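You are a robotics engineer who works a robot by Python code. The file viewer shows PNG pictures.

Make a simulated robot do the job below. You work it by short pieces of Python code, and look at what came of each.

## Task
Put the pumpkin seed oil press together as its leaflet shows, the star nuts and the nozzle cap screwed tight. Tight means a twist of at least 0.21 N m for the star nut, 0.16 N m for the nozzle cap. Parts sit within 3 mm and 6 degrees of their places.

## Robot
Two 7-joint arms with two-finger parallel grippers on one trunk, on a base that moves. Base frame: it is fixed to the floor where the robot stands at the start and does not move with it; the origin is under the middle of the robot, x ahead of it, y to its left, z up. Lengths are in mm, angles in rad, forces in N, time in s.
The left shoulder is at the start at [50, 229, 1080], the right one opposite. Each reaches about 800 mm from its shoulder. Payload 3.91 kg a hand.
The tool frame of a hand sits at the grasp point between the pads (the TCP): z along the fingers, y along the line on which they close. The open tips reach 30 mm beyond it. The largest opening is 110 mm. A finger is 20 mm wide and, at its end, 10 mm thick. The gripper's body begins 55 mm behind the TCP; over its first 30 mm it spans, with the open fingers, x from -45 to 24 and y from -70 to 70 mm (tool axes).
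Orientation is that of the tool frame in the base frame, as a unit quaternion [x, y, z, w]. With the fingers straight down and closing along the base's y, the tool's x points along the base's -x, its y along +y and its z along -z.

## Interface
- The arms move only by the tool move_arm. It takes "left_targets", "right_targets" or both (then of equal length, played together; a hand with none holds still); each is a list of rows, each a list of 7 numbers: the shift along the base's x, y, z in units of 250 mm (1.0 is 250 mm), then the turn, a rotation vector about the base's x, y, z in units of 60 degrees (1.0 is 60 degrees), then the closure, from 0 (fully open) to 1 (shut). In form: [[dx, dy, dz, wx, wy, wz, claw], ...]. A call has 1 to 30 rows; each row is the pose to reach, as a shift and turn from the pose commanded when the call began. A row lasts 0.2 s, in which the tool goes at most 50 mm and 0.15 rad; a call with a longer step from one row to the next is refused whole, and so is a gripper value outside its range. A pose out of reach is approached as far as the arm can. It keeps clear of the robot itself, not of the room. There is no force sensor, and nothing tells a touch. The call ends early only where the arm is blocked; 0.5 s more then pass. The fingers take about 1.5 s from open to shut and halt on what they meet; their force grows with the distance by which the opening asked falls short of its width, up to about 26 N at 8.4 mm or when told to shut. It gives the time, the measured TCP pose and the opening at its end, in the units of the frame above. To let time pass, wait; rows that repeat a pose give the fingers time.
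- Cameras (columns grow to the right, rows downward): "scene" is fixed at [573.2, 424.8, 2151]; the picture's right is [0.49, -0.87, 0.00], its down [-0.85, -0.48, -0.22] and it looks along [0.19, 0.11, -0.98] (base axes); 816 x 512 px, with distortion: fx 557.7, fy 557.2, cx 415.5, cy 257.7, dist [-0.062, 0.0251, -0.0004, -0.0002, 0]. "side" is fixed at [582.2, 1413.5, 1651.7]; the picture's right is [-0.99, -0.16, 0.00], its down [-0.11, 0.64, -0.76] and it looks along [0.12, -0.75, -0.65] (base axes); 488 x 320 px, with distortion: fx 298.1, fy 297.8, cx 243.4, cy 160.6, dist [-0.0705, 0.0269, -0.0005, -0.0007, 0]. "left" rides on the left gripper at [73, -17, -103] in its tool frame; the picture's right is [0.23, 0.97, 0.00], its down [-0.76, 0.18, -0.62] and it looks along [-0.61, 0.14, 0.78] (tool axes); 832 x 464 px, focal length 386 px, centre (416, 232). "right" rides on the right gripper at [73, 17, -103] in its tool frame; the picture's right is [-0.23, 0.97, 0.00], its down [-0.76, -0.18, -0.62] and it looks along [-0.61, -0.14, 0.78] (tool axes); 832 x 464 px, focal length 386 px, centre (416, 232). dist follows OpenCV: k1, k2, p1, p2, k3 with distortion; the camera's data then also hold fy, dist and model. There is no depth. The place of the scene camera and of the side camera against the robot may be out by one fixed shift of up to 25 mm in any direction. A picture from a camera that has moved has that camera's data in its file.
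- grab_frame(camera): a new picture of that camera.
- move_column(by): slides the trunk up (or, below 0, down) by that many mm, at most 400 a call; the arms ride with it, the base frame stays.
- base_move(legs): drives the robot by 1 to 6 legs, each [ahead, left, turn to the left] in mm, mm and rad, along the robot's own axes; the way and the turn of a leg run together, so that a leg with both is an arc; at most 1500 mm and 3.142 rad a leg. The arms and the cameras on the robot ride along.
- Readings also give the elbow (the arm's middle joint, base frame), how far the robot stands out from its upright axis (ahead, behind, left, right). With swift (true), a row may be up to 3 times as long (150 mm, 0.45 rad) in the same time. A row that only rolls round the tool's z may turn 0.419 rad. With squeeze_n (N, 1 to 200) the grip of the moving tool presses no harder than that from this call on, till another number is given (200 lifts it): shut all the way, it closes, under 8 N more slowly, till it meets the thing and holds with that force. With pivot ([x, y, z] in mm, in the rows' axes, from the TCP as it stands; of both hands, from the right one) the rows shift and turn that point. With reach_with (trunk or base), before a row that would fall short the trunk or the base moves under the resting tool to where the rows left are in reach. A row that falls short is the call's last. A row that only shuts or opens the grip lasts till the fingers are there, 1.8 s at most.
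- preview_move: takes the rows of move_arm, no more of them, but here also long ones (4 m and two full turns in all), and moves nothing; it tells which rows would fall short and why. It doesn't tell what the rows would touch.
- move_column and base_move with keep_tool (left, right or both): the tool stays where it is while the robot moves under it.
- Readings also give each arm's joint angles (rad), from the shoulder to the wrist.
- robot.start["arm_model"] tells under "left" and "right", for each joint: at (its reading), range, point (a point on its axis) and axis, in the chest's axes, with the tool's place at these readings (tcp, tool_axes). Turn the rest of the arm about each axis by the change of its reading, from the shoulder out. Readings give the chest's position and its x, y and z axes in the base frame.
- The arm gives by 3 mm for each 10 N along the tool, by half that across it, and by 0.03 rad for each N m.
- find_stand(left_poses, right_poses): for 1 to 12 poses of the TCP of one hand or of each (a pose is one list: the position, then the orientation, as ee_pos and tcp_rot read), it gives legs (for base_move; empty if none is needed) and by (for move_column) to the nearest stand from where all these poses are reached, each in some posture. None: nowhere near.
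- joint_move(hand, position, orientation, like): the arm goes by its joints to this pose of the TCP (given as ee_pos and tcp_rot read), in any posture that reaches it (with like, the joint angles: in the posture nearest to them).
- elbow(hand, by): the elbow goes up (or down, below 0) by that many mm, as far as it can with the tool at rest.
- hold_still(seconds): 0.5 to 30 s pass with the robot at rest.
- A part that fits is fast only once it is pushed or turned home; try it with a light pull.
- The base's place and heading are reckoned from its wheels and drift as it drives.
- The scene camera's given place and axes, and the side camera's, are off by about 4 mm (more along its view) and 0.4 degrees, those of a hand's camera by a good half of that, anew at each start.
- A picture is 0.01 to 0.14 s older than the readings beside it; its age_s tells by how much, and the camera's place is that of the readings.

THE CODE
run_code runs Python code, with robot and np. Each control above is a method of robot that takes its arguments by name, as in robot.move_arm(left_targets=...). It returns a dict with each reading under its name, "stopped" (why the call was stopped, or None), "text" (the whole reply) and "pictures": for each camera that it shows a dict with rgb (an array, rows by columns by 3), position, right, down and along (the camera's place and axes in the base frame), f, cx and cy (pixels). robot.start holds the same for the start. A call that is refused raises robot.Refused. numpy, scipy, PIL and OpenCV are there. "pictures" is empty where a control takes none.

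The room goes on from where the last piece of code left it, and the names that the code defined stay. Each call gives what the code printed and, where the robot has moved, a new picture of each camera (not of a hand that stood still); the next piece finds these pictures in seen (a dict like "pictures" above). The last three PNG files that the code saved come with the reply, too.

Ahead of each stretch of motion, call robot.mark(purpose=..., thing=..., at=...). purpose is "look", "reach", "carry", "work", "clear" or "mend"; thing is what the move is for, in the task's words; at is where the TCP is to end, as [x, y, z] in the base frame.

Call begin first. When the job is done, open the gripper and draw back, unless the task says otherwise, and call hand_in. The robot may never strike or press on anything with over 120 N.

Request:
begin()

```text
The code runs in /workdir/runs/start0.
time_s: 0.0
left_ee_pos: [383.1, 165.1, 1114.6]
left_tcp_rot: [0.0, 1.0, 0.001, 0.002]
left_width: 109.8
left_joint angles: [1.909, 0.698, -1.246, 1.819, -1.15, 2.011, -1.881]
left_elbow: [282.8, 416.5, 1168.4]
right_ee_pos: [395.7, -132.0, 1152.0]
right_tcp_rot: [-0.001, 1.0, 0.001, 0.0]
right_width: 109.9
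right_joint angles: [2.037, 0.569, -1.319, 1.648, -1.096, 2.011, -1.904]
right_elbow: [290.2, -380.5, 1205.3]
trunk travel left (down, up): [-300.0, 203.0]
robot x, y, heading: [-1.6, 1.2, 0.0]
stands out: [440.0, 295.0, 481.0, 447.0]
chest position: [1.5, 0.5, 1080.3]
chest axes: [[1.0, 0.0, 0.0], [0.0, 1.0, 0.0], [0.0, 0.0, 1.0]]
at 0 s; pictures: scene, right, left, side
```

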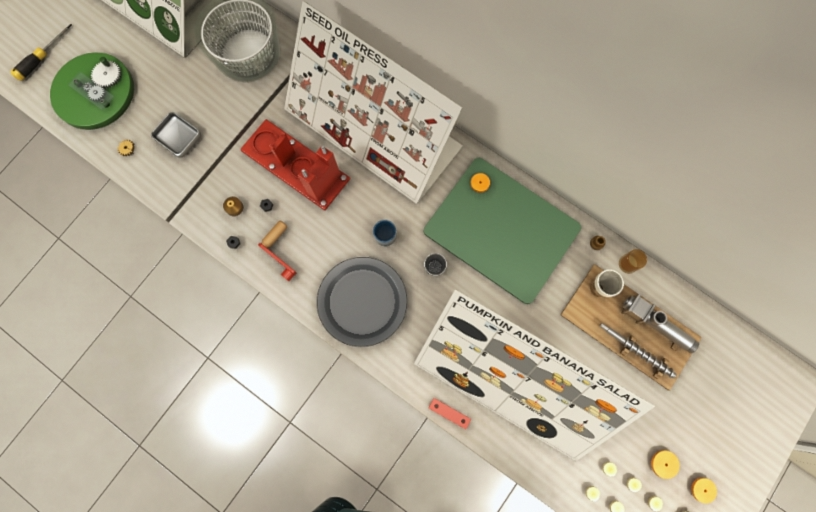

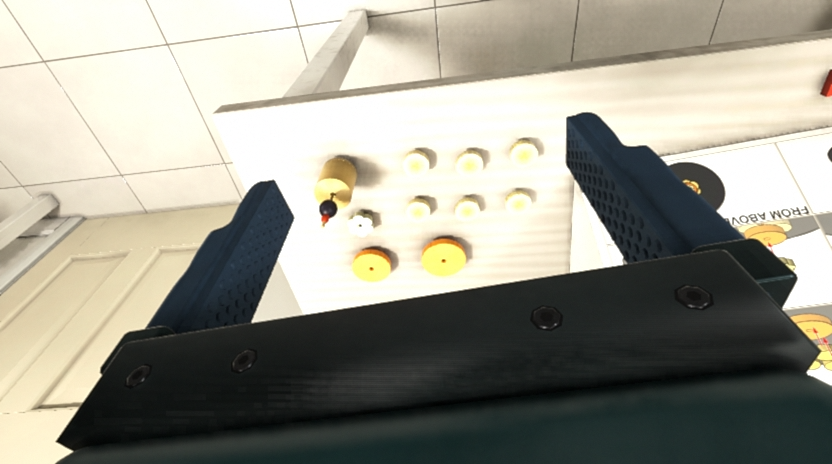

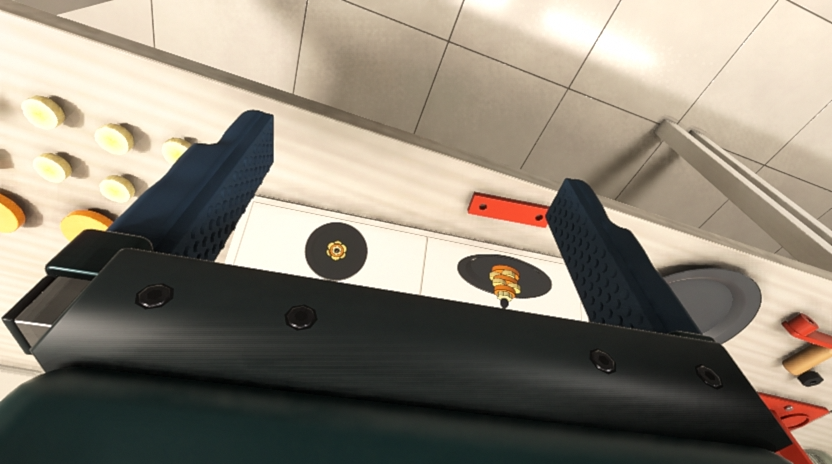

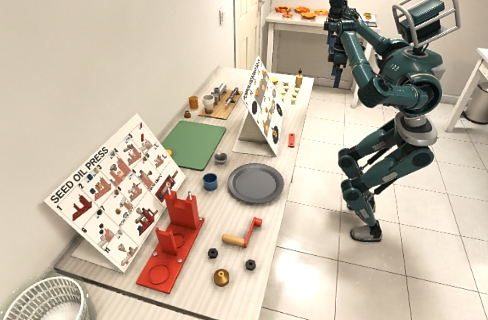

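```python
import cv2, json
from PIL import Image
S=robot.start
print(S.keys())
for k,v in S.items():
    if k not in('pictures',): print(k, str(v)[:1500])
P=S['pictures']
for k,v in P.items():
    print(k,{a:(b if a!='rgb' else b.shape) for a,b in v.items()})
def crop(img,x0,y0,x1,y1,s,name):
    im=Image.fromarray(img[y0:y1,x0:x1]).resize((int((x1-x0)*s),int((y1-y0)*s)),Image.BICUBIC); im.save(name)
crop(P['scene']['rgb'],270,0,480,210,5,'a.png')
crop(P['scene']['rgb'],200,110,470,350,4,'b.png')
crop(P['scene']['rgb'],540,220,720,400,5,'c.png')
```

```text
dict_keys(['stopped', 'text', 'time_s', 'left_ee_pos', 'left_tcp_rot', 'left_width', 'left_joint angles', 'left_elbow', 'right_ee_pos', 'right_tcp_rot', 'right_width', 'right_joint angles', 'right_elbow', 'trunk travel left (down, up)', 'robot x, y, heading', 'stands out', 'chest position', 'chest axes', 'pictures', 'arm_model'])
stopped None
text time_s: 0.0
left_ee_pos: [383.1, 165.1, 1114.6]
left_tcp_rot: [0.0, 1.0, 0.001, 0.002]
left_width: 109.8
left_joint angles: [1.909, 0.698, -1.246, 1.819, -1.15, 2.011, -1.881]
left_elbow: [282.8, 416.5, 1168.4]
right_ee_pos: [395.7, -132.0, 1152.0]
right_tcp_rot: [-0.001, 1.0, 0.001, 0.0]
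right_width: 109.9
right_joint angles: [2.037, 0.569, -1.319, 1.648, -1.096, 2.011, -1.904]
right_elbow: [290.2, -380.5, 1205.3]
trunk travel left (down, up): [-300.0, 203.0]
robot x, y, heading: [-1.6, 1.2, 0.0]
stands out: [440.0, 295.0, 481.0, 447.0]
chest position: [1.5, 0.5, 1080.3]
chest axes: [[1.0, 0.0, 0.0], [0.0, 1.0, 0.0], [0.0, 0.0, 1.0]]
time_s 0.0
left_ee_pos [383.1, 165.1, 1114.6]
left_tcp_rot [0.0, 1.0, 0.001, 0.002]
left_width 109.8
left_joint angles [1.909, 0.698, -1.246, 1.819, -1.15, 2.011, -1.881]
left_elbow [282.8, 416.5, 1168.4]
right_ee_pos [395.7, -132.0, 1152.0]
right_tcp_rot [-0.001, 1.0, 0.001, 0.0]
right_width 109.9
right_joint angles [2.037, 0.569, -1.319, 1.648, -1.096, 2.011, -1.904]
right_elbow [290.2, -380.5, 1205.3]
trunk travel left (down, up) [-300.0, 203.0]
robot x, y, heading [-1.6, 1.2, 0.0]
stands out [440.0, 295.0, 481.0, 447.0]
chest position [1.5, 0.5, 1080.3]
chest axes [[1.0, 0.0, 0.0], [0.0, 1.0, 0.0], [0.0, 0.0, 1.0]]
arm_model {'left': {'at': [1.91026, 0.69778, -1.24599, 1.81828, -1.14982, 2.00992, -1.88164], 'range': [[-1.15192, 2.96706], [-0.40143, 2.56563], [-2.56563, 2.56563], [0.03491, 2.51327], [-2.86234, 2.86234], [-2.00713, 2.00713], [-3.00197, 3.00197]], 'point': [[50.0, 164.6, 0.0], [50.0, 229.0, 0.0], [117.2, 288.8, 23.7], [283.3, 413.7, 89.2], [326.2, 339.9, 137.4], [382.7, 164.1, 224.3], [382.7, 164.1, 169.3]], 'axis': [[0.0, -1.0, 0.0], [-0.3329, 0.0, 0.943], [-0.7225, -0.6425, -0.2551], [0.5089, -0.2445, -0.8254], [-0.2767, 0.8615, -0.4258], [0.9519, 0.3063, 0.0011], [-0.0012, 0.0003, 1.0]], 'slides': [False, False, False, False, False, False, False], 'tcp': [382.9, 164.1, 34.3], 'tool_axes': [[-1.0, -0.0005, -0.0012], [-0.0005, 1.0, -0.0003], [0.0012, -0.0003, -1.0]]}, 'right': {'at': [2.03697, 0.56968, -1.31999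, 1.64794, -1.09659, 2.00992, -1.90363], 'range': [[-1.15192, 2.96706], [-0.40143, 2.56563], [-2.56563, 2.56563], [0.03491, 2.51327], [-2.86234, 2.86234], [-2.00713, 2.00713], [-3.00197, 3.00197]], 'point': [[50.0, -164.6, 0.0], [50.0, -229.0, 0.0], [120.0, -279.2, 35.2], [290.3, -379.9, 126.4], [334.3, -307.3, 175.6], [394.7, -132.9, 262.5], [394.7, -132.9, 207.5]], 'axis': [[0.0, -1.0, 0.0], [0.4494, 0.0, -0.8933], [0.7522, -0.5394, 0.3784], [-0.5549, -0.209, 0.8052], [0.2962, 0.8549, 0.426], [-0.945, 0.3271, 0.0007], [-0.0004, 0.0011, -1.0]], 'slides': [False, False, False, False, False, False, False], 'tcp': [394.6, -132.7, 72.5], 'tool_axes': [[-1.0, 0.0004, 0.0004], [0.
scene {'position': array([ 573.2,  424.8, 2151. ]), 'right': array([ 0.4874, -0.8732,  0.    ]), 'down': array([-0.8516, -0.4754, -0.2206]), 'along': array([ 0.1926,  0.1075, -0.9754]), 'f': 557.7, 'cx': 415.5, 'cy': 257.7, 'fy': 557.2, 'dist': array([-0.062 ,  0.0251, -0.0004, -0.0002,  0.    ]), 'model': 'radial', 'age_s': 0.087, 'rgb': (512, 816, 3)}
right {'position': array([ 322.6, -116.4, 1255.4]), 'right': array([0.2272, 0.9738, 0.0013]), 'down': array([ 0.7621, -0.1786,  0.6223]), 'along': array([ 0.6063, -0.1405, -0.7827]), 'f': 385.8, 'cx': 416.0, 'cy': 232.0, 'age_s': 0.106, 'rgb': (464, 832, 3)}
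left {'position': array([ 310.1,  147.6, 1216.7]), 'right': array([-2.273e-01,  9.738e-01, -7.000e-04]), 'down': array([0.7605, 0.178 , 0.6244]), 'along': array([ 0.6082,  0.1415, -0.7812]), 'f': 385.8, 'cx': 416.0, 'cy': 232.0, 'age_s': 0.11, 'rgb': (464, 832, 3)}
side {'position': array([ 582.2, 1413.5, 1651.7]), 'right': array([-0.9867, -0.1626,  0.    ]), 'down': array([-0.1059,  0.6426, -0.7588]), 'along': array([ 0.1234, -0.7487, -0.6513]), 'f': 298.1, 'cx': 243.4, 'cy': 160.6, 'fy': 297.8, 'dist': array([-0.0705,  0.0269, -0.0005, -0.0007,  0.    ]), 'model': 'radial', 'age_s': 0.098, 'rgb': (320, 488, 3)}
at 0 s; pictures: a.png, b.png, c.png
```

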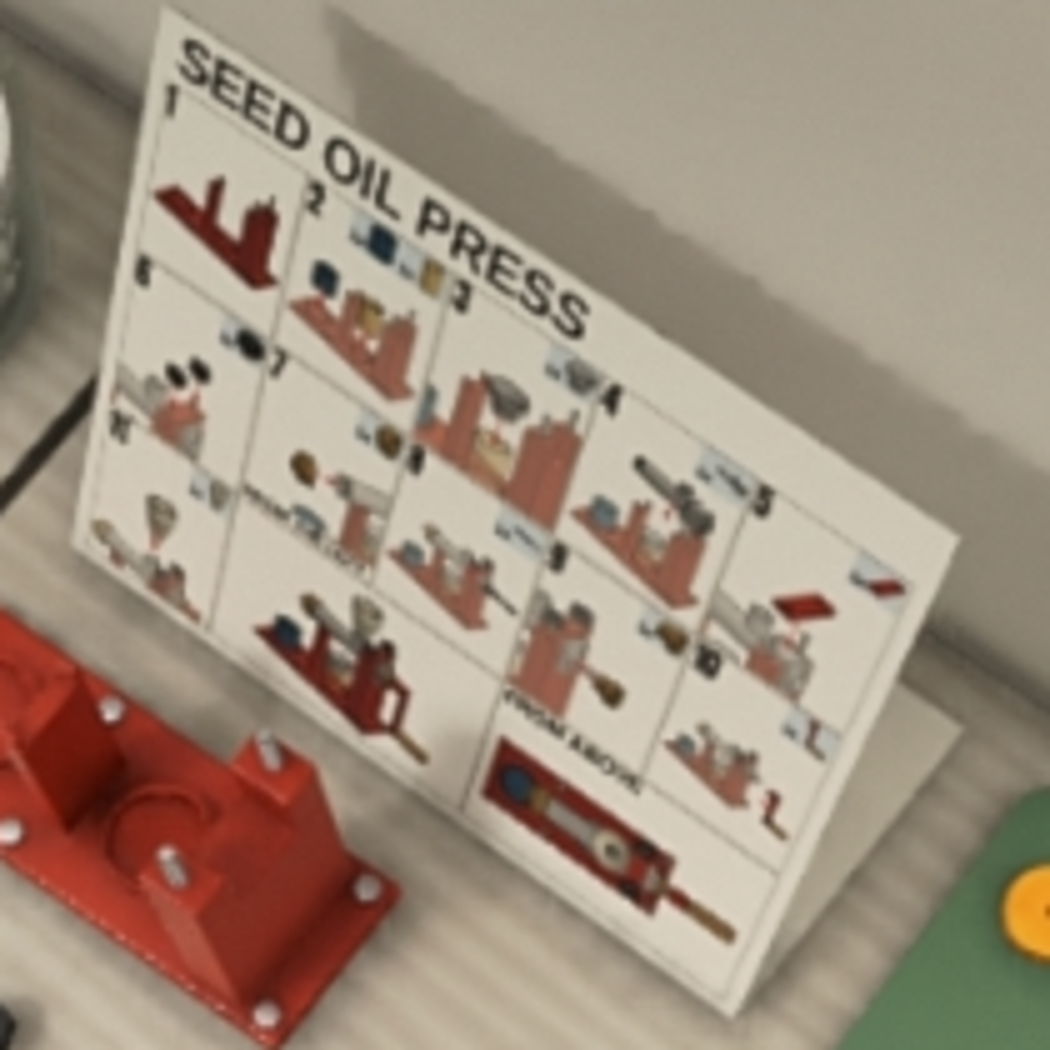

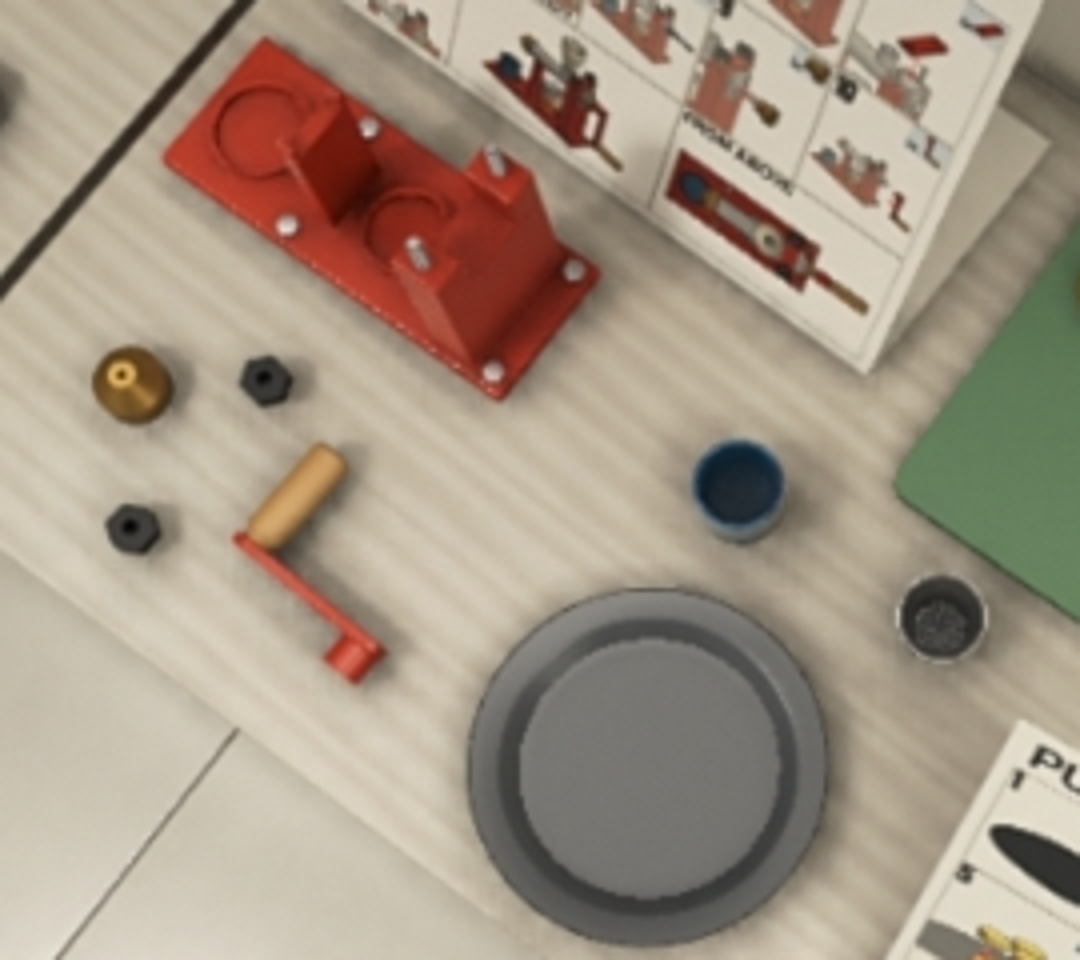

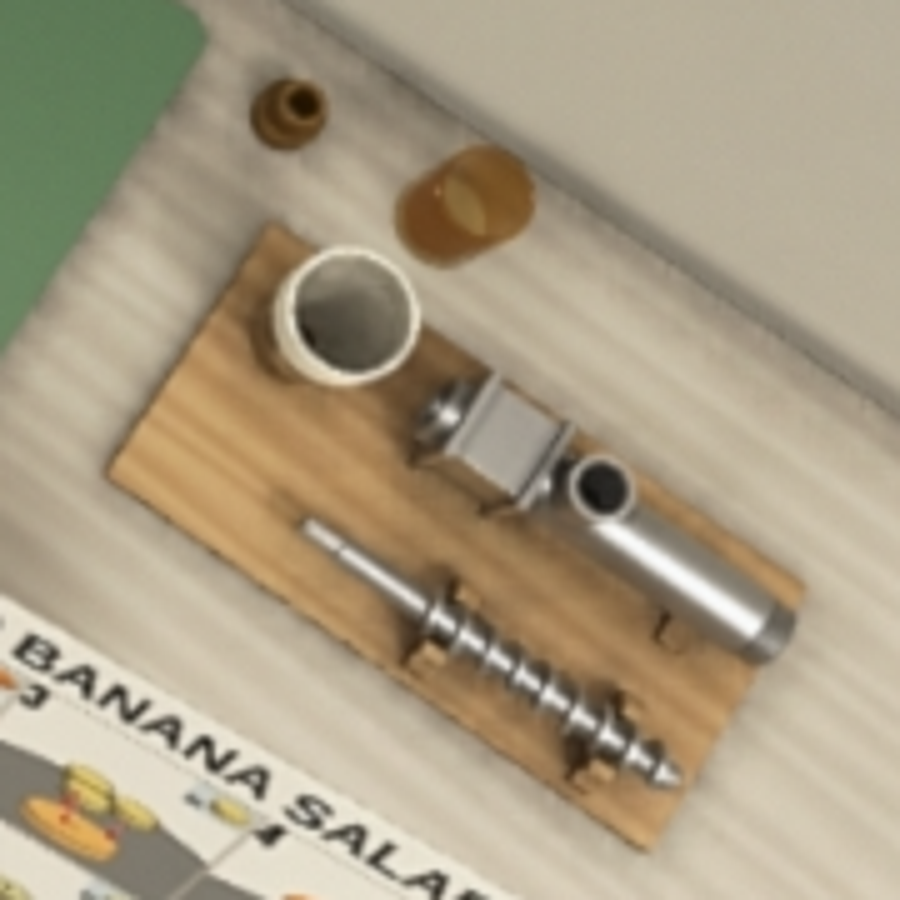

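```python
from scipy.spatial.transform import Rotation as Rot
from scipy.optimize import least_squares
np.set_printoptions(precision=2,suppress=True,linewidth=160)
def camK(c): return np.array([[c['f'],0,c['cx']],[0,c.get('fy',c['f']),c['cy']],[0,0,1.]])
def camR(c):
    M=np.array([c['right'],c['down'],c['along']],float)
    U,_,Vt=np.linalg.svd(M); return U@Vt
def proj(c,X):
    X=np.atleast_2d(np.array(X,float)); Y=(X-c['position'])@camR(c).T
    d=c.get('dist',None)
    x=Y[:,0]/Y[:,2]; y=Y[:,1]/Y[:,2]
    if d is not None:
        r2=x*x+y*y; k=1+d[0]*r2+d[1]*r2*r2+d[4]*r2**3
        x,y=x*k+2*d[2]*x*y+d[3]*(r2+2*x*x), y*k+d[2]*(r2+2*y*y)+2*d[3]*x*y
    return np.stack([c['f']*x+c['cx'],c.get('fy',c['f'])*y+c['cy']],1)
def ray(c,u,v):
    d=c.get('dist',None)
    if d is not None:
        p=cv2.undistortPoints(np.array([[[u,v]]],float),camK(c),np.array(d,float))[0,0]
    else: p=np.array([(u-c['cx'])/c['f'],(v-c['cy'])/c['f']])
    r=camR(c).T@np.array([p[0],p[1],1.]); return r/np.linalg.norm(r)
def onz(c,u,v,z):
    r=ray(c,u,v); return c['position']+r*(z-c['position'][2])/r[2]
def tri(*obs):
    A=np.zeros((3,3));b=np.zeros(3)
    for c,u,v in obs:
        r=ray(c,u,v);M=np.eye(3)-np.outer(r,r);A+=M;b+=M@c['position']
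    X=np.linalg.solve(A,b)
    return X,[np.linalg.norm(np.cross(X-c['position'],ray(c,u,v))) for c,u,v in obs]
def avg(cam,n=8):
    fs=[robot.grab_frame(camera=cam)['pictures'][cam] for i in range(n)]
    c=dict(fs[-1]); c['rgb']=np.clip(np.mean([f['rgb'].astype(float) for f in fs],0)+.5,0,255).astype(np.uint8); return c
def gcrop(c,x0,y0,x1,y1,s,name,step=10,pts=None,gain=1.0,gamma=1.0):
    img=c['rgb'] if isinstance(c,dict) else c
    im=np.array(Image.fromarray(img[y0:y1,x0:x1]).resize((int((x1-x0)*s),int((y1-y0)*s)),Image.BICUBIC))
    if gain!=1 or gamma!=1: im=np.clip(255*(im/255.*gain)**gamma,0,255).astype(np.uint8)
    im=np.ascontiguousarray(im)
    if step:
        for x in range((x0//step+1)*step,x1,step):
            X=int((x-x0+.5)*s); cv2.line(im,(X,0),(X,8),(255,0,255),1); cv2.putText(im,str(x),(X-12,20),0,0.35,(255,0,255),1)
        for y in range((y0//step+1)*step,y1,step):
            Y=int((y-y0+.5)*s); cv2.line(im,(0,Y),(8,Y),(255,0,255),1); cv2.putText(im,str(y),(10,Y+4),0,0.35,(255,0,255),1)
    if pts is not None:
        for p in pts:
            if np.all(np.abs(p)<1e4): cv2.circle(im,(int((p[0]-x0+.5)*s),int((p[1]-y0+.5)*s)),1,(0,255,0),-1)
    Image.fromarray(im).save(name); return im
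sc=avg('scene'); sd=avg('side')
gcrop(sd,30,100,300,310,5,'a.png')
gcrop(sd,160,50,320,180,7,'b.png')
def ortho(c,z,x0,x1,y0,y1,s,name,step=50):
    # image up = +x, left=+y
    ys=np.arange(y1,y0,-1/s); xs=np.arange(x1,x0,-1/s)
    YY,XX=np.meshgrid(ys,xs)
    uv=proj(c,np.stack([XX.ravel(),YY.ravel(),np.full(XX.size,z)],1)).reshape(*XX.shape,2).astype(np.float32)
    im=cv2.remap(c['rgb'],uv[...,0],uv[...,1],cv2.INTER_CUBIC)
    if step:
        for y in range(int(np.ceil(y0/step)*step),int(y1),step):
            X=int((y1-y)*s); cv2.line(im,(X,0),(X,10),(255,0,255),1); cv2.putText(im,str(y),(X-12,22),0,0.35,(255,0,255),1)
        for x in range(int(np.ceil(x0/step)*step),int(x1),step):
            Y=int((x1-x)*s); cv2.line(im,(0,Y),(10,Y),(255,0,255),1); cv2.putText(im,str(x),(12,Y+4),0,0.35,(255,0,255),1)
    if name: Image.fromarray(im).save(name)
    return im
print(tri((sc,362,302),(sd,256,186)), tri((sc,450,414),(sd,291,141)), tri((sc,233,242),(sd,251,264)))
```

```text
(array([669.7 , 626.14, 847.48]), [np.float64(5.923306342851726), np.float64(5.923306342851603)]) (array([548.5 , 323.42, 849.61]), [np.float64(3.055686971745399), np.float64(3.0556869717455113)]) (array([640.72, 964.08, 871.08]), [np.float64(6.725834128668194), np.float64(6.725834128668027)])
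at 0 s; pictures: a.png, b.png
```

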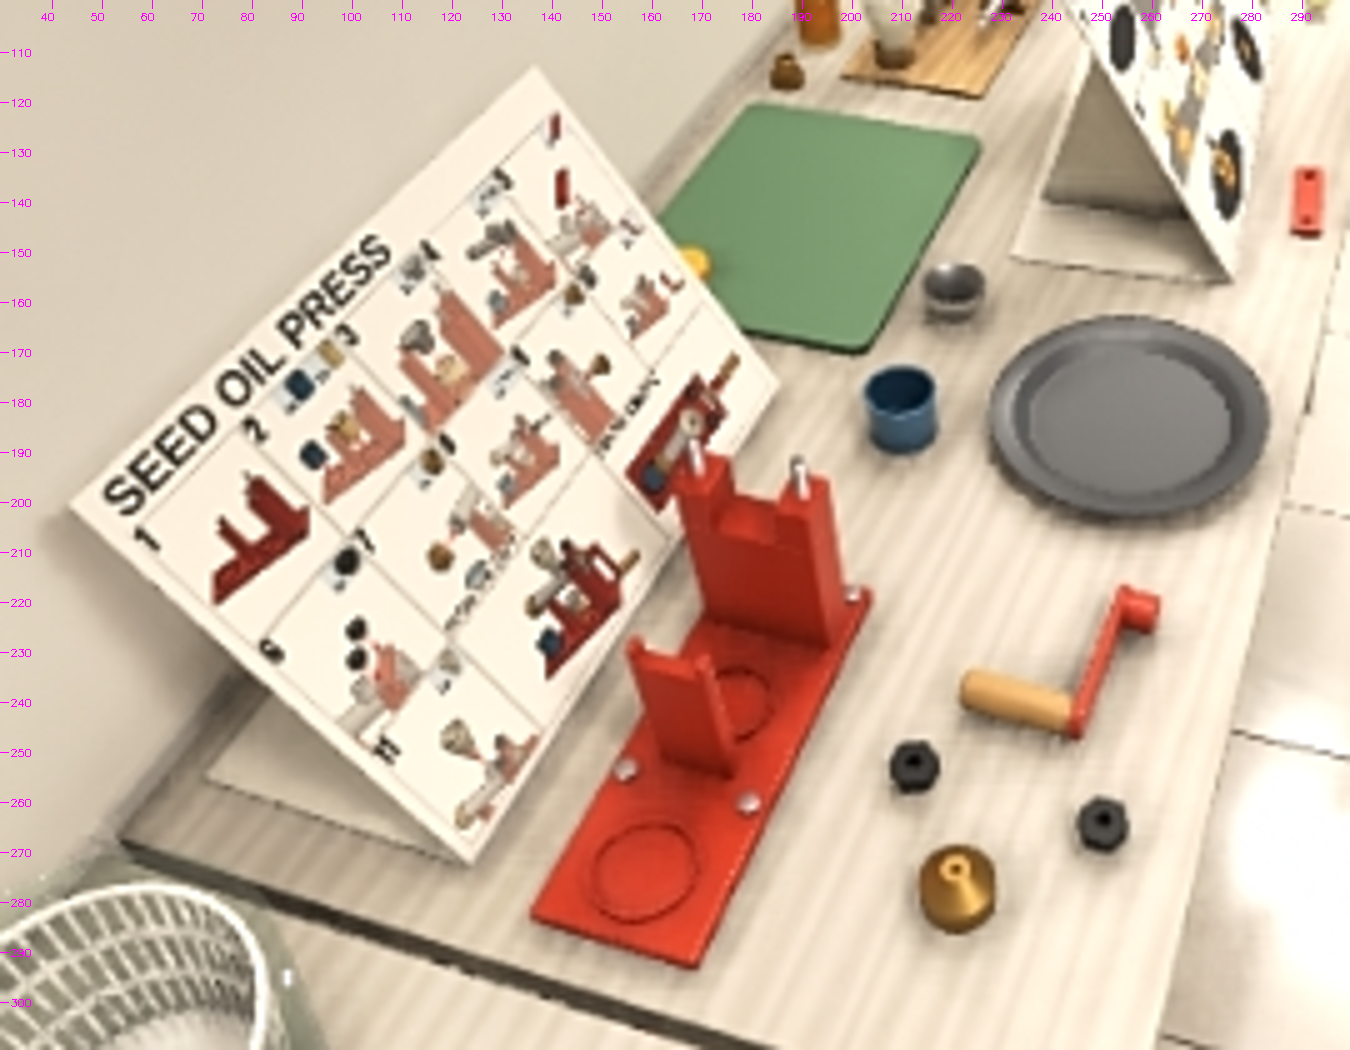

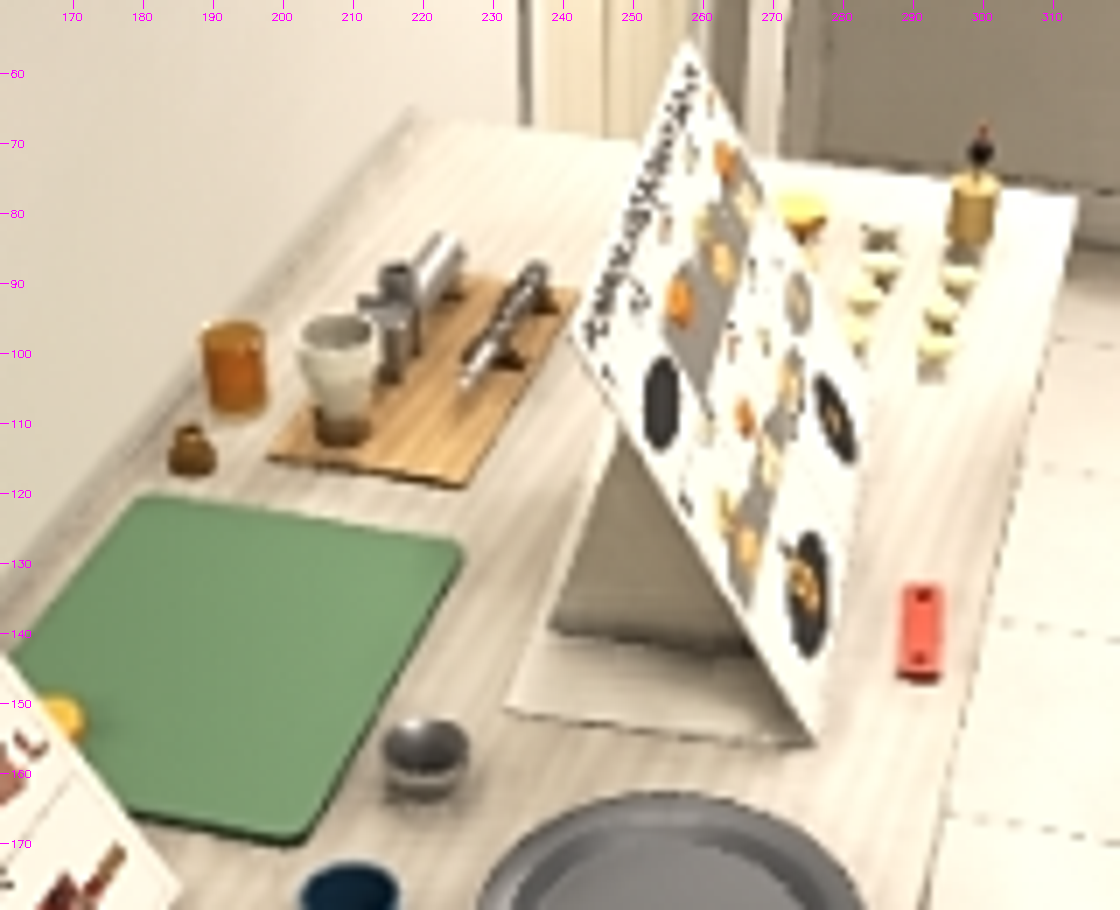

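```python
ortho(sc,850,400,1350,-400,1300,0.85,'a.png',100)
# leaflet corners
L=[(303,2),(461,107.5),(417,203),(284.5,109)]
Ls=[(44,200),(136.5,113),(185.5,176),(124,272)]
for a,b in zip(L,Ls): print(tri((sc,*a),(sd,*b)))
H=cv2.getPerspectiveTransform(np.float32(L),np.float32([(0,0),(1400,0),(1400,1000),(0,1000)]))
Image.fromarray(cv2.warpPerspective(sc['rgb'],H,(1400,1000),flags=cv2.INTER_LANCZOS4)).save('b.png')
# salad leaflet
for a,b in [((456,291),(241,97)),((654,406),(258,55.5)),((415,361),(276,156))]: print(tri((sc,*a),(sd,*b)))
```

```text
(array([1147.59, 1023.02, 1116.33]), [np.float64(5.104088021825934), np.float64(5.104088021826041)])
(array([1091.14,  609.3 , 1117.2 ]), [np.float64(4.5986773332465125), np.float64(4.598677333246955)])
(array([943.21, 629.32, 860.47]), [np.float64(5.421319566293588), np.float64(5.421319566293449)])
(array([ 998.23, 1045.4 ,  859.55]), [np.float64(6.407507820303772), np.float64(6.407507820303693)])
(array([ 755.08,  440.9 , 1115.07]), [np.float64(3.6572207025554087), np.float64(3.6572207025553722)])
(array([ 743.95,   24.15, 1114.56]), [np.float64(3.5002454327177683), np.float64(3.500245432717911)])
(array([609.82, 450.2 , 858.47]), [np.float64(6.51724421964198), np.float64(6.517244219641809)])
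at 0 s; pictures: a.png, b.png
```

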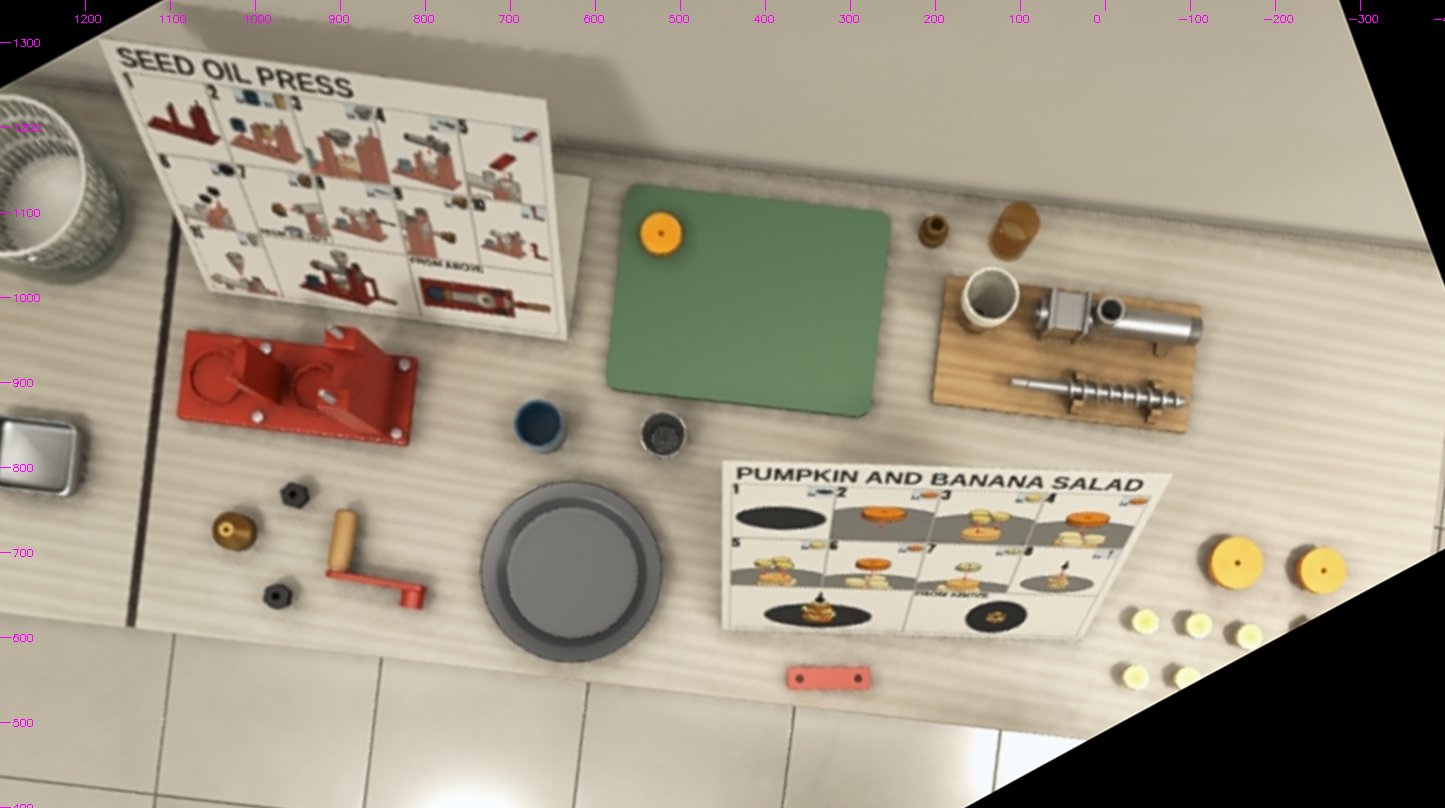

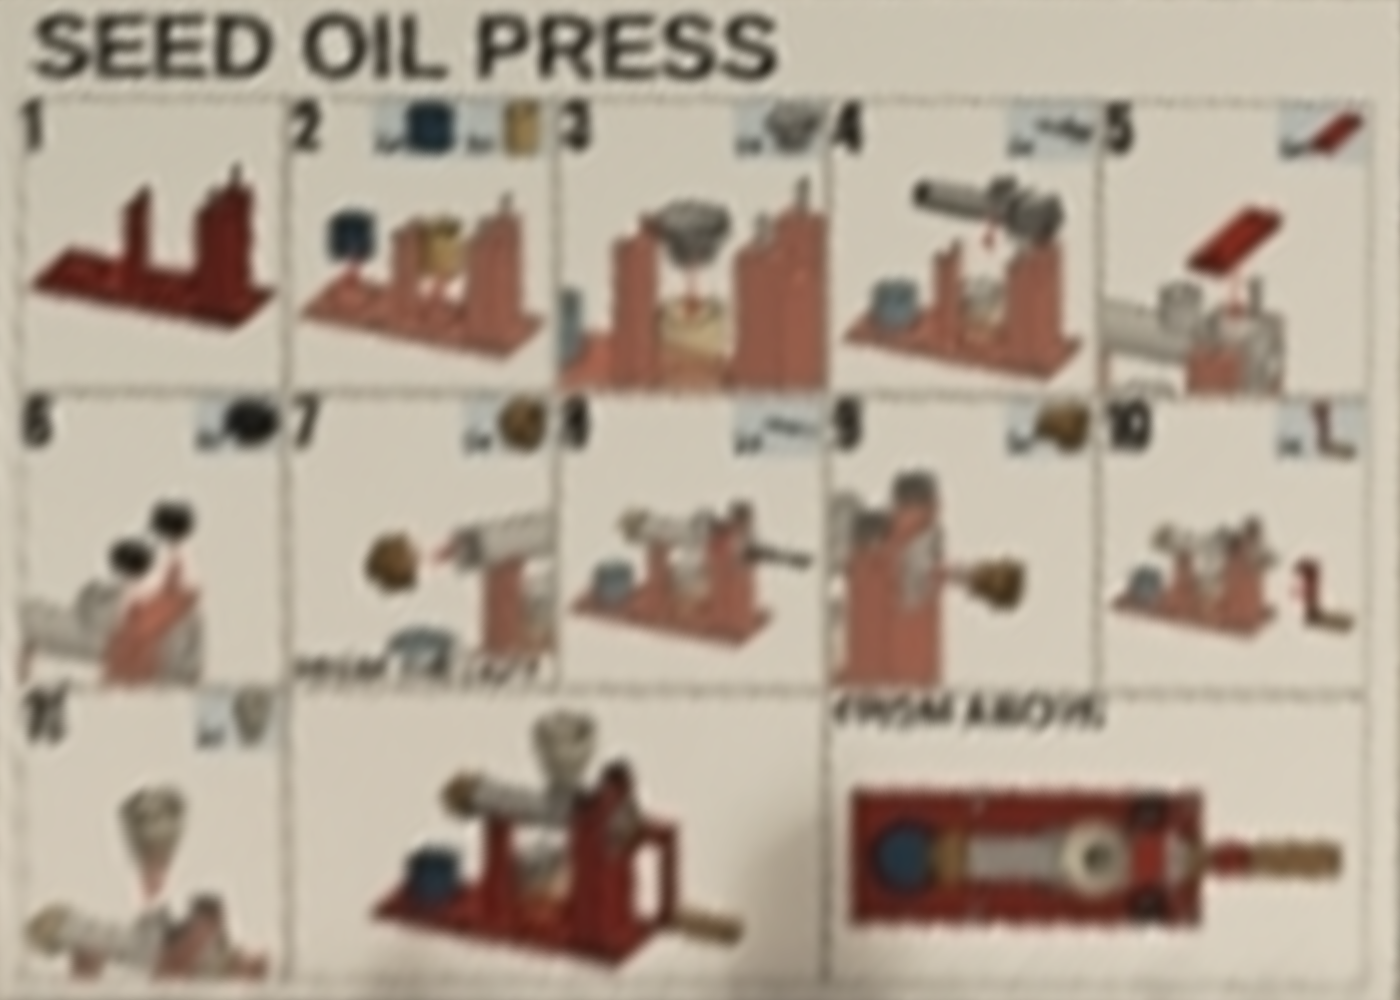

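```python
pts=[]
for x in range(-300,401,100):
    for z in range(0,1301,100): pts.append([x,100,z])
im=gcrop(sd,290,0,488,270,4.5,'a.png',pts=proj(sd,pts))
for p in [(0,100,0),(200,100,0),(0,100,800),(200,100,800),(200,100,500)]: print(p,proj(sd,p))
gcrop(sc,235,110,355,215,10,'b.png',gamma=0.8)
gcrop(sd,130,180,210,298,9,'c.png',gamma=0.8)
print(S['arm_model']['right']['tool_axes'])
```

```text
(0, 100, 0) [[359.83 230.1 ]]
(200, 100, 0) [[330.04 226.49]]
(0, 100, 800) [[400.46 133.44]]
(200, 100, 800) [[360.1  129.51]]
(200, 100, 500) [[346.86 172.89]]
[[-1.0, 0.0004, 0.0004], [0.0004, 1.0, 0.0011], [-0.0004, 0.0011, -1.0]]
at 0 s; pictures: a.png, b.png, c.png
```

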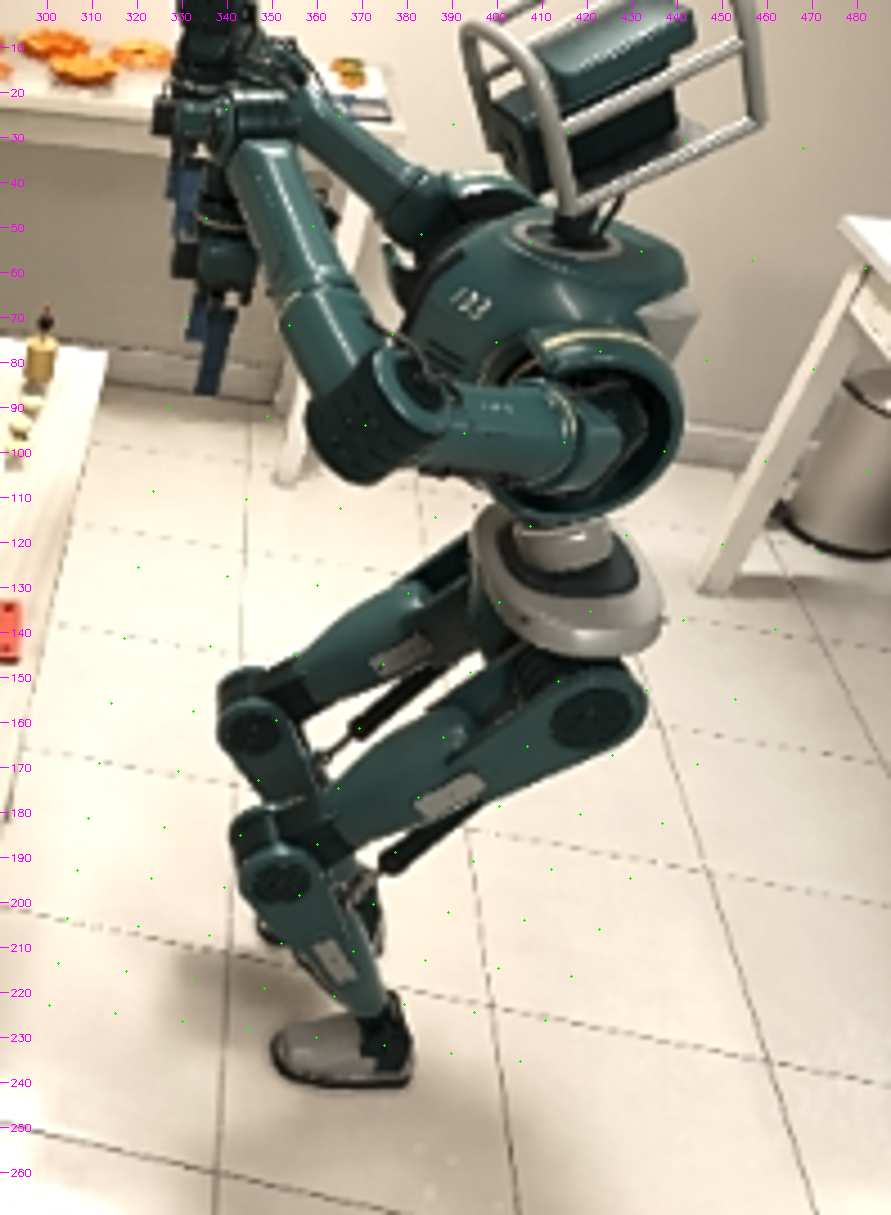

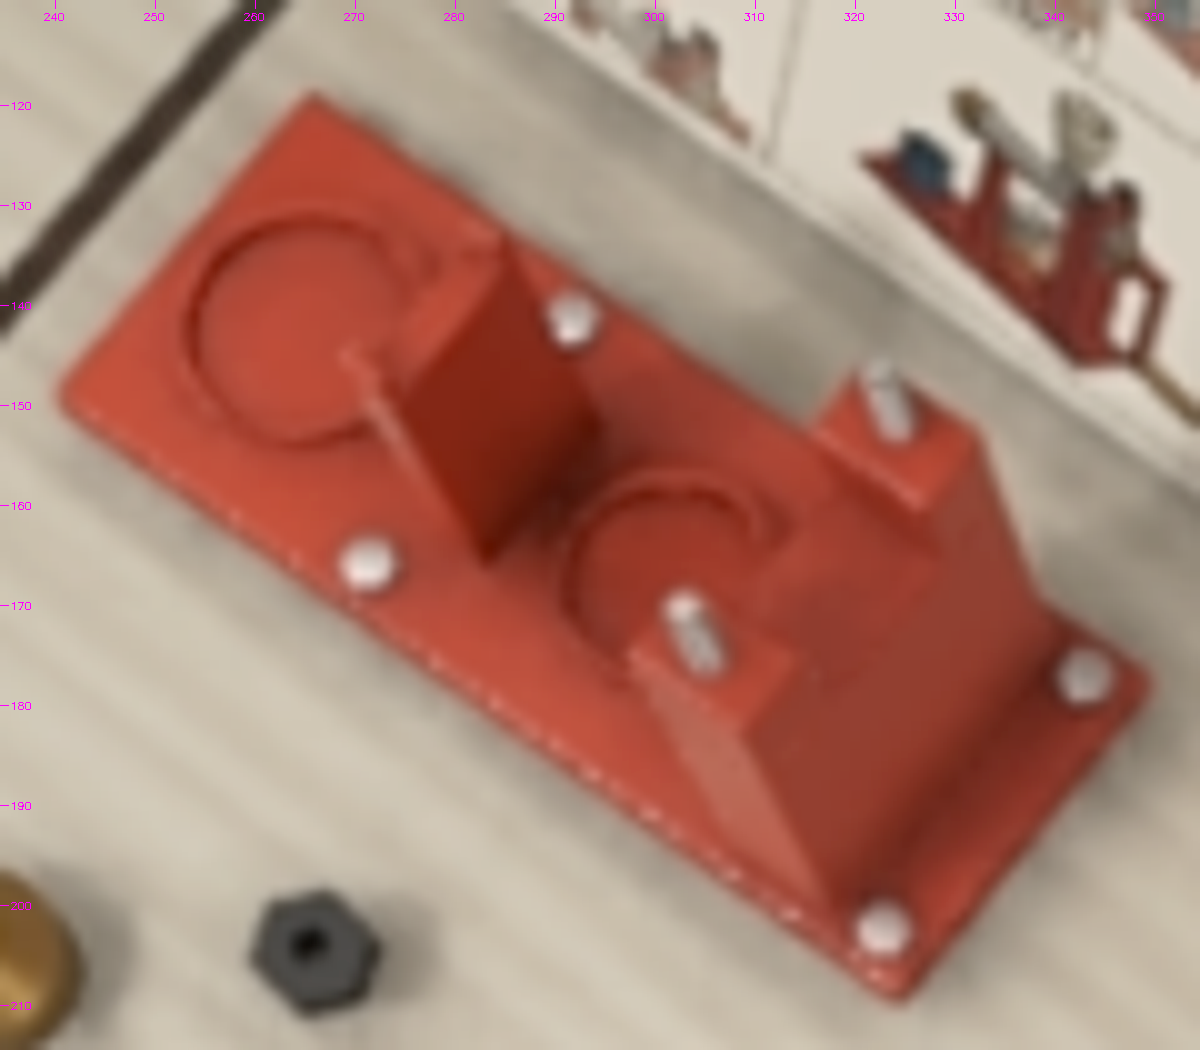

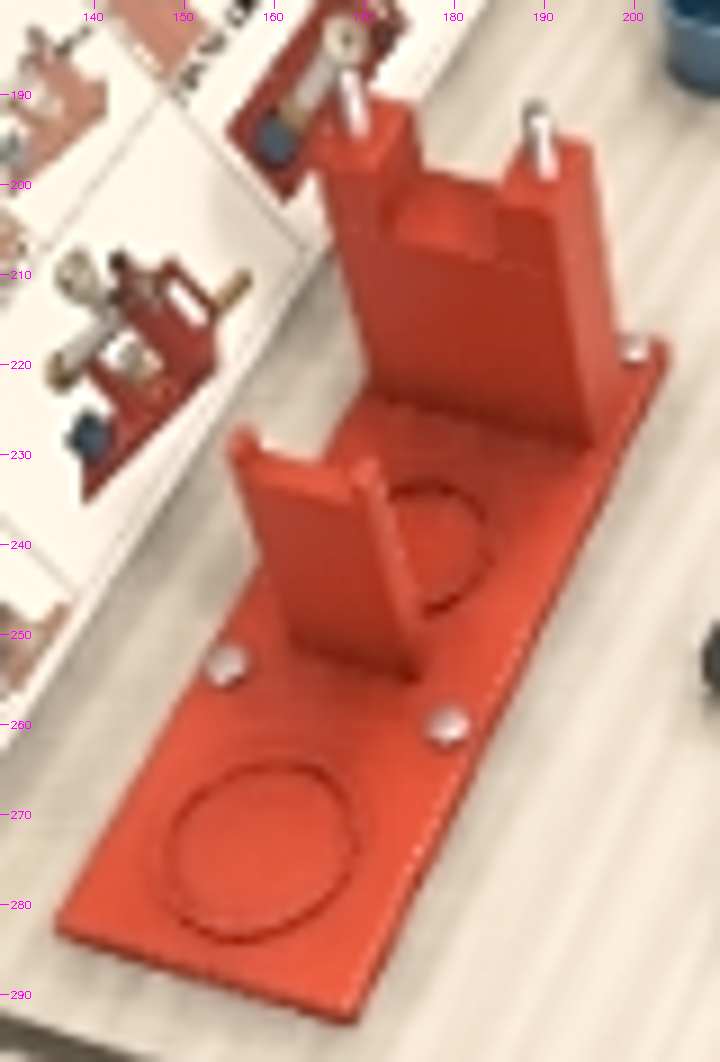

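```python
pairs={
'base_bl':((265.8,118.3),(135.5,282.3)),
'base_fl':((240,149),(169.3,292.5)),
'base_fr':((324.3,209.5),(204,217.3)),
'bolt_bl':((291.7,141.5),(154.6,253.3)),
'bolt_fl':((271.3,165.8),(179.2,260)),
'bolt_fr':((323,202.2),(200.2,218.3)),
'stud_f_top':((302.7,170.2),(189,191.5)),
'stud_f_bot':((305.3,175.3),(190.3,198.2)),
'stud_b_bot':((324.3,152.0),(169.6,193.6)),
'post_f_fl':((297,175.3),(191.3,202.7)),
'post_f_fr':((309,183),(195,195)),
'post_b_br':((332.4,152.3),(170,190)),
'ring1':((264.8,142.7),(158.6,274)),
'ring2':((301.5,167.3),(175.5,240.3)),
'nut1':((265.5,203.8),(212.3,251.7)),
'nut2':((232,241.3),(250,263)),
'captip':((230.2,203.2),(220.5,273.2)),
'cup_top':((384.3,231.2),(209.3,177)),
'str_top':((435.2,264.2),(220.3,155.8)),
'bar_h1':((435.0,405.5),(291,144.5)),
'bar_h2':((464.7,421.7),(291.5,134.5)),
'bush_top':((600.2,239.8),(186.7,111.3)),
'glass_top':((637.5,258.5),(193,97.3)),
'hop_top':((609.8,282.6),(207.8,97)),
'neck_top':((660,317),(216.3,88.3)),
'worm_end':((600.5,324.3),(225.8,104.3)),
'orange':((480.5,182),(167,151.3)),
'lf_tl':((303,2),(44,200)),'lf_tr':((461,107.5),(136.5,113)),'lf_br':((417,203),(185.5,176)),'lf_bl':((284.5,109),(124,272)),
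}
def adj(c,p):
    d=dict(c); R=Rot.from_rotvec(p[3:6]).as_matrix()
    d['position']=c['position']+p[:3]
    for k in('right','down','along'): d[k]=R@c[k]
    return d
def res(p):
    a=adj(sc,p[:6]);b=adj(sd,p[6:]);r=[]
    for k,(u,v) in pairs.items():
        X,e=tri((a,*u),(b,*v)); r+=list((proj(a,X)[0]-u)/0.5)+list((proj(b,X)[0]-v)/0.5)
    sig=np.array([4,4,4,.005,.005,.005]*2)
    return np.r_[r,p/sig]
o=least_squares(res,np.zeros(12),x_scale=[1,1,1,.001,.001,.001]*2,loss='soft_l1')
print(o.x[:3],o.x[3:6]*57.3,o.x[6:9],o.x[9:]*57.3)
scA=adj(sc,o.x[:6]);sdA=adj(sd,o.x[6:])
TH=np.radians(-6.6); U=np.array([np.cos(TH),np.sin(TH),0]); V=np.array([-np.sin(TH),np.cos(TH),0]); Z=np.array([0,0,1.])
F0={}
for k,(u,v) in pairs.items():
    X,e=tri((scA,*u),(sdA,*v)); F0[k]=X; print(k,X,'uv',np.array([X@U,X@V]),round(e[0],1))
gcrop(sc,580,225,710,395,7,'a.png',gamma=0.8)
gcrop(sc,215,185,310,290,9,'b.png',gamma=0.8)
gcrop(sd,178,75,248,125,16,'c.png',gamma=1.3)
```

```text
[-1.57 -0.65 -1.38] [-0.09  0.21  0.31] [1.57 0.65 1.38] [-0.06 -0.11 -0.08]
base_bl [ 946.55 1069.82  865.78] uv [ 817.32 1171.52] 0.6
base_fl [ 844.52 1080.94  865.04] uv [ 714.68 1170.84] 1.5
base_fr [815.48 814.83 865.97] uv [716.42 903.16] 0.5
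bolt_bl [924.56 976.14 871.95] uv [ 806.24 1075.94] 0.4
bolt_fl [845.2  985.2  872.34] uv [ 726.36 1075.81] 0.1
bolt_fr [826.83 825.18 871.68] uv [726.51 914.75] 1.1
stud_f_top [ 836.4   852.63 1026.56] uv [732.86 943.11] 0.5
stud_f_bot [836.06 852.35 997.59] uv [732.55 942.79] 0.3
stud_b_bot [903.27 844.66 997.6 ] uv [800.2  942.89] 0.4
post_f_fl [827.67 868.59 997.19] uv [722.35 957.97] 0.1
post_f_fr [825.81 836.39 996.1 ] uv [724.21 925.77] 0.3
post_b_br [909.97 828.59 996.17] uv [808.7  927.69] 2.3
ring1 [ 890.29 1035.26  867.16] uv [ 765.4  1130.73] 0.3
ring2 [879.18 919.52 868.97] uv [ 767.67 1014.48] 0.1
nut1 [755.79 943.37 874.73] uv [ 642.35 1023.98] 0.1
nut2 [638.87 962.45 875.08] uv [ 524.01 1029.51] 0.7
captip [ 714.15 1013.5   886.94] uv [ 592.92 1088.87] 0.4
cup_top [833.91 655.7  898.63] uv [753.02 747.2 ] 1.5
str_top [825.41 515.5  886.1 ] uv [760.69 606.96] 0.9
bar_h1 [546.01 359.87 860.1 ] uv [501.03 420.24] 0.3
bar_h2 [547.24 284.84 860.75] uv [510.87 345.85] 0.1
bush_top [1066.18  205.57  886.55] uv [1035.49  326.75] 0.5
glass_top [1057.09  116.7   916.75] uv [1036.67  237.42] 0.4
hop_top [966.11 155.51 946.44] uv [941.83 265.52] 0.5
neck_top [957.63  18.73 925.36] uv [949.13 128.67] 0.0
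worm_end [885.87 121.14 893.52] uv [866.07 222.16] 0.3
orange [1053.57  518.49  883.51] uv [986.99 636.15] 1.5
lf_tl [1141.29 1023.25 1119.38] uv [1016.12 1147.65] 0.8
lf_tr [1086.81  610.2  1119.94] uv [1009.48  731.08] 0.2
lf_br [939.72 628.81 862.74] uv [861.22 732.65] 0.1
lf_bl [ 993.47 1044.5   861.89] uv [ 866.83 1151.77] 0.3
at 0 s; pictures: a.png, b.png, c.png
```

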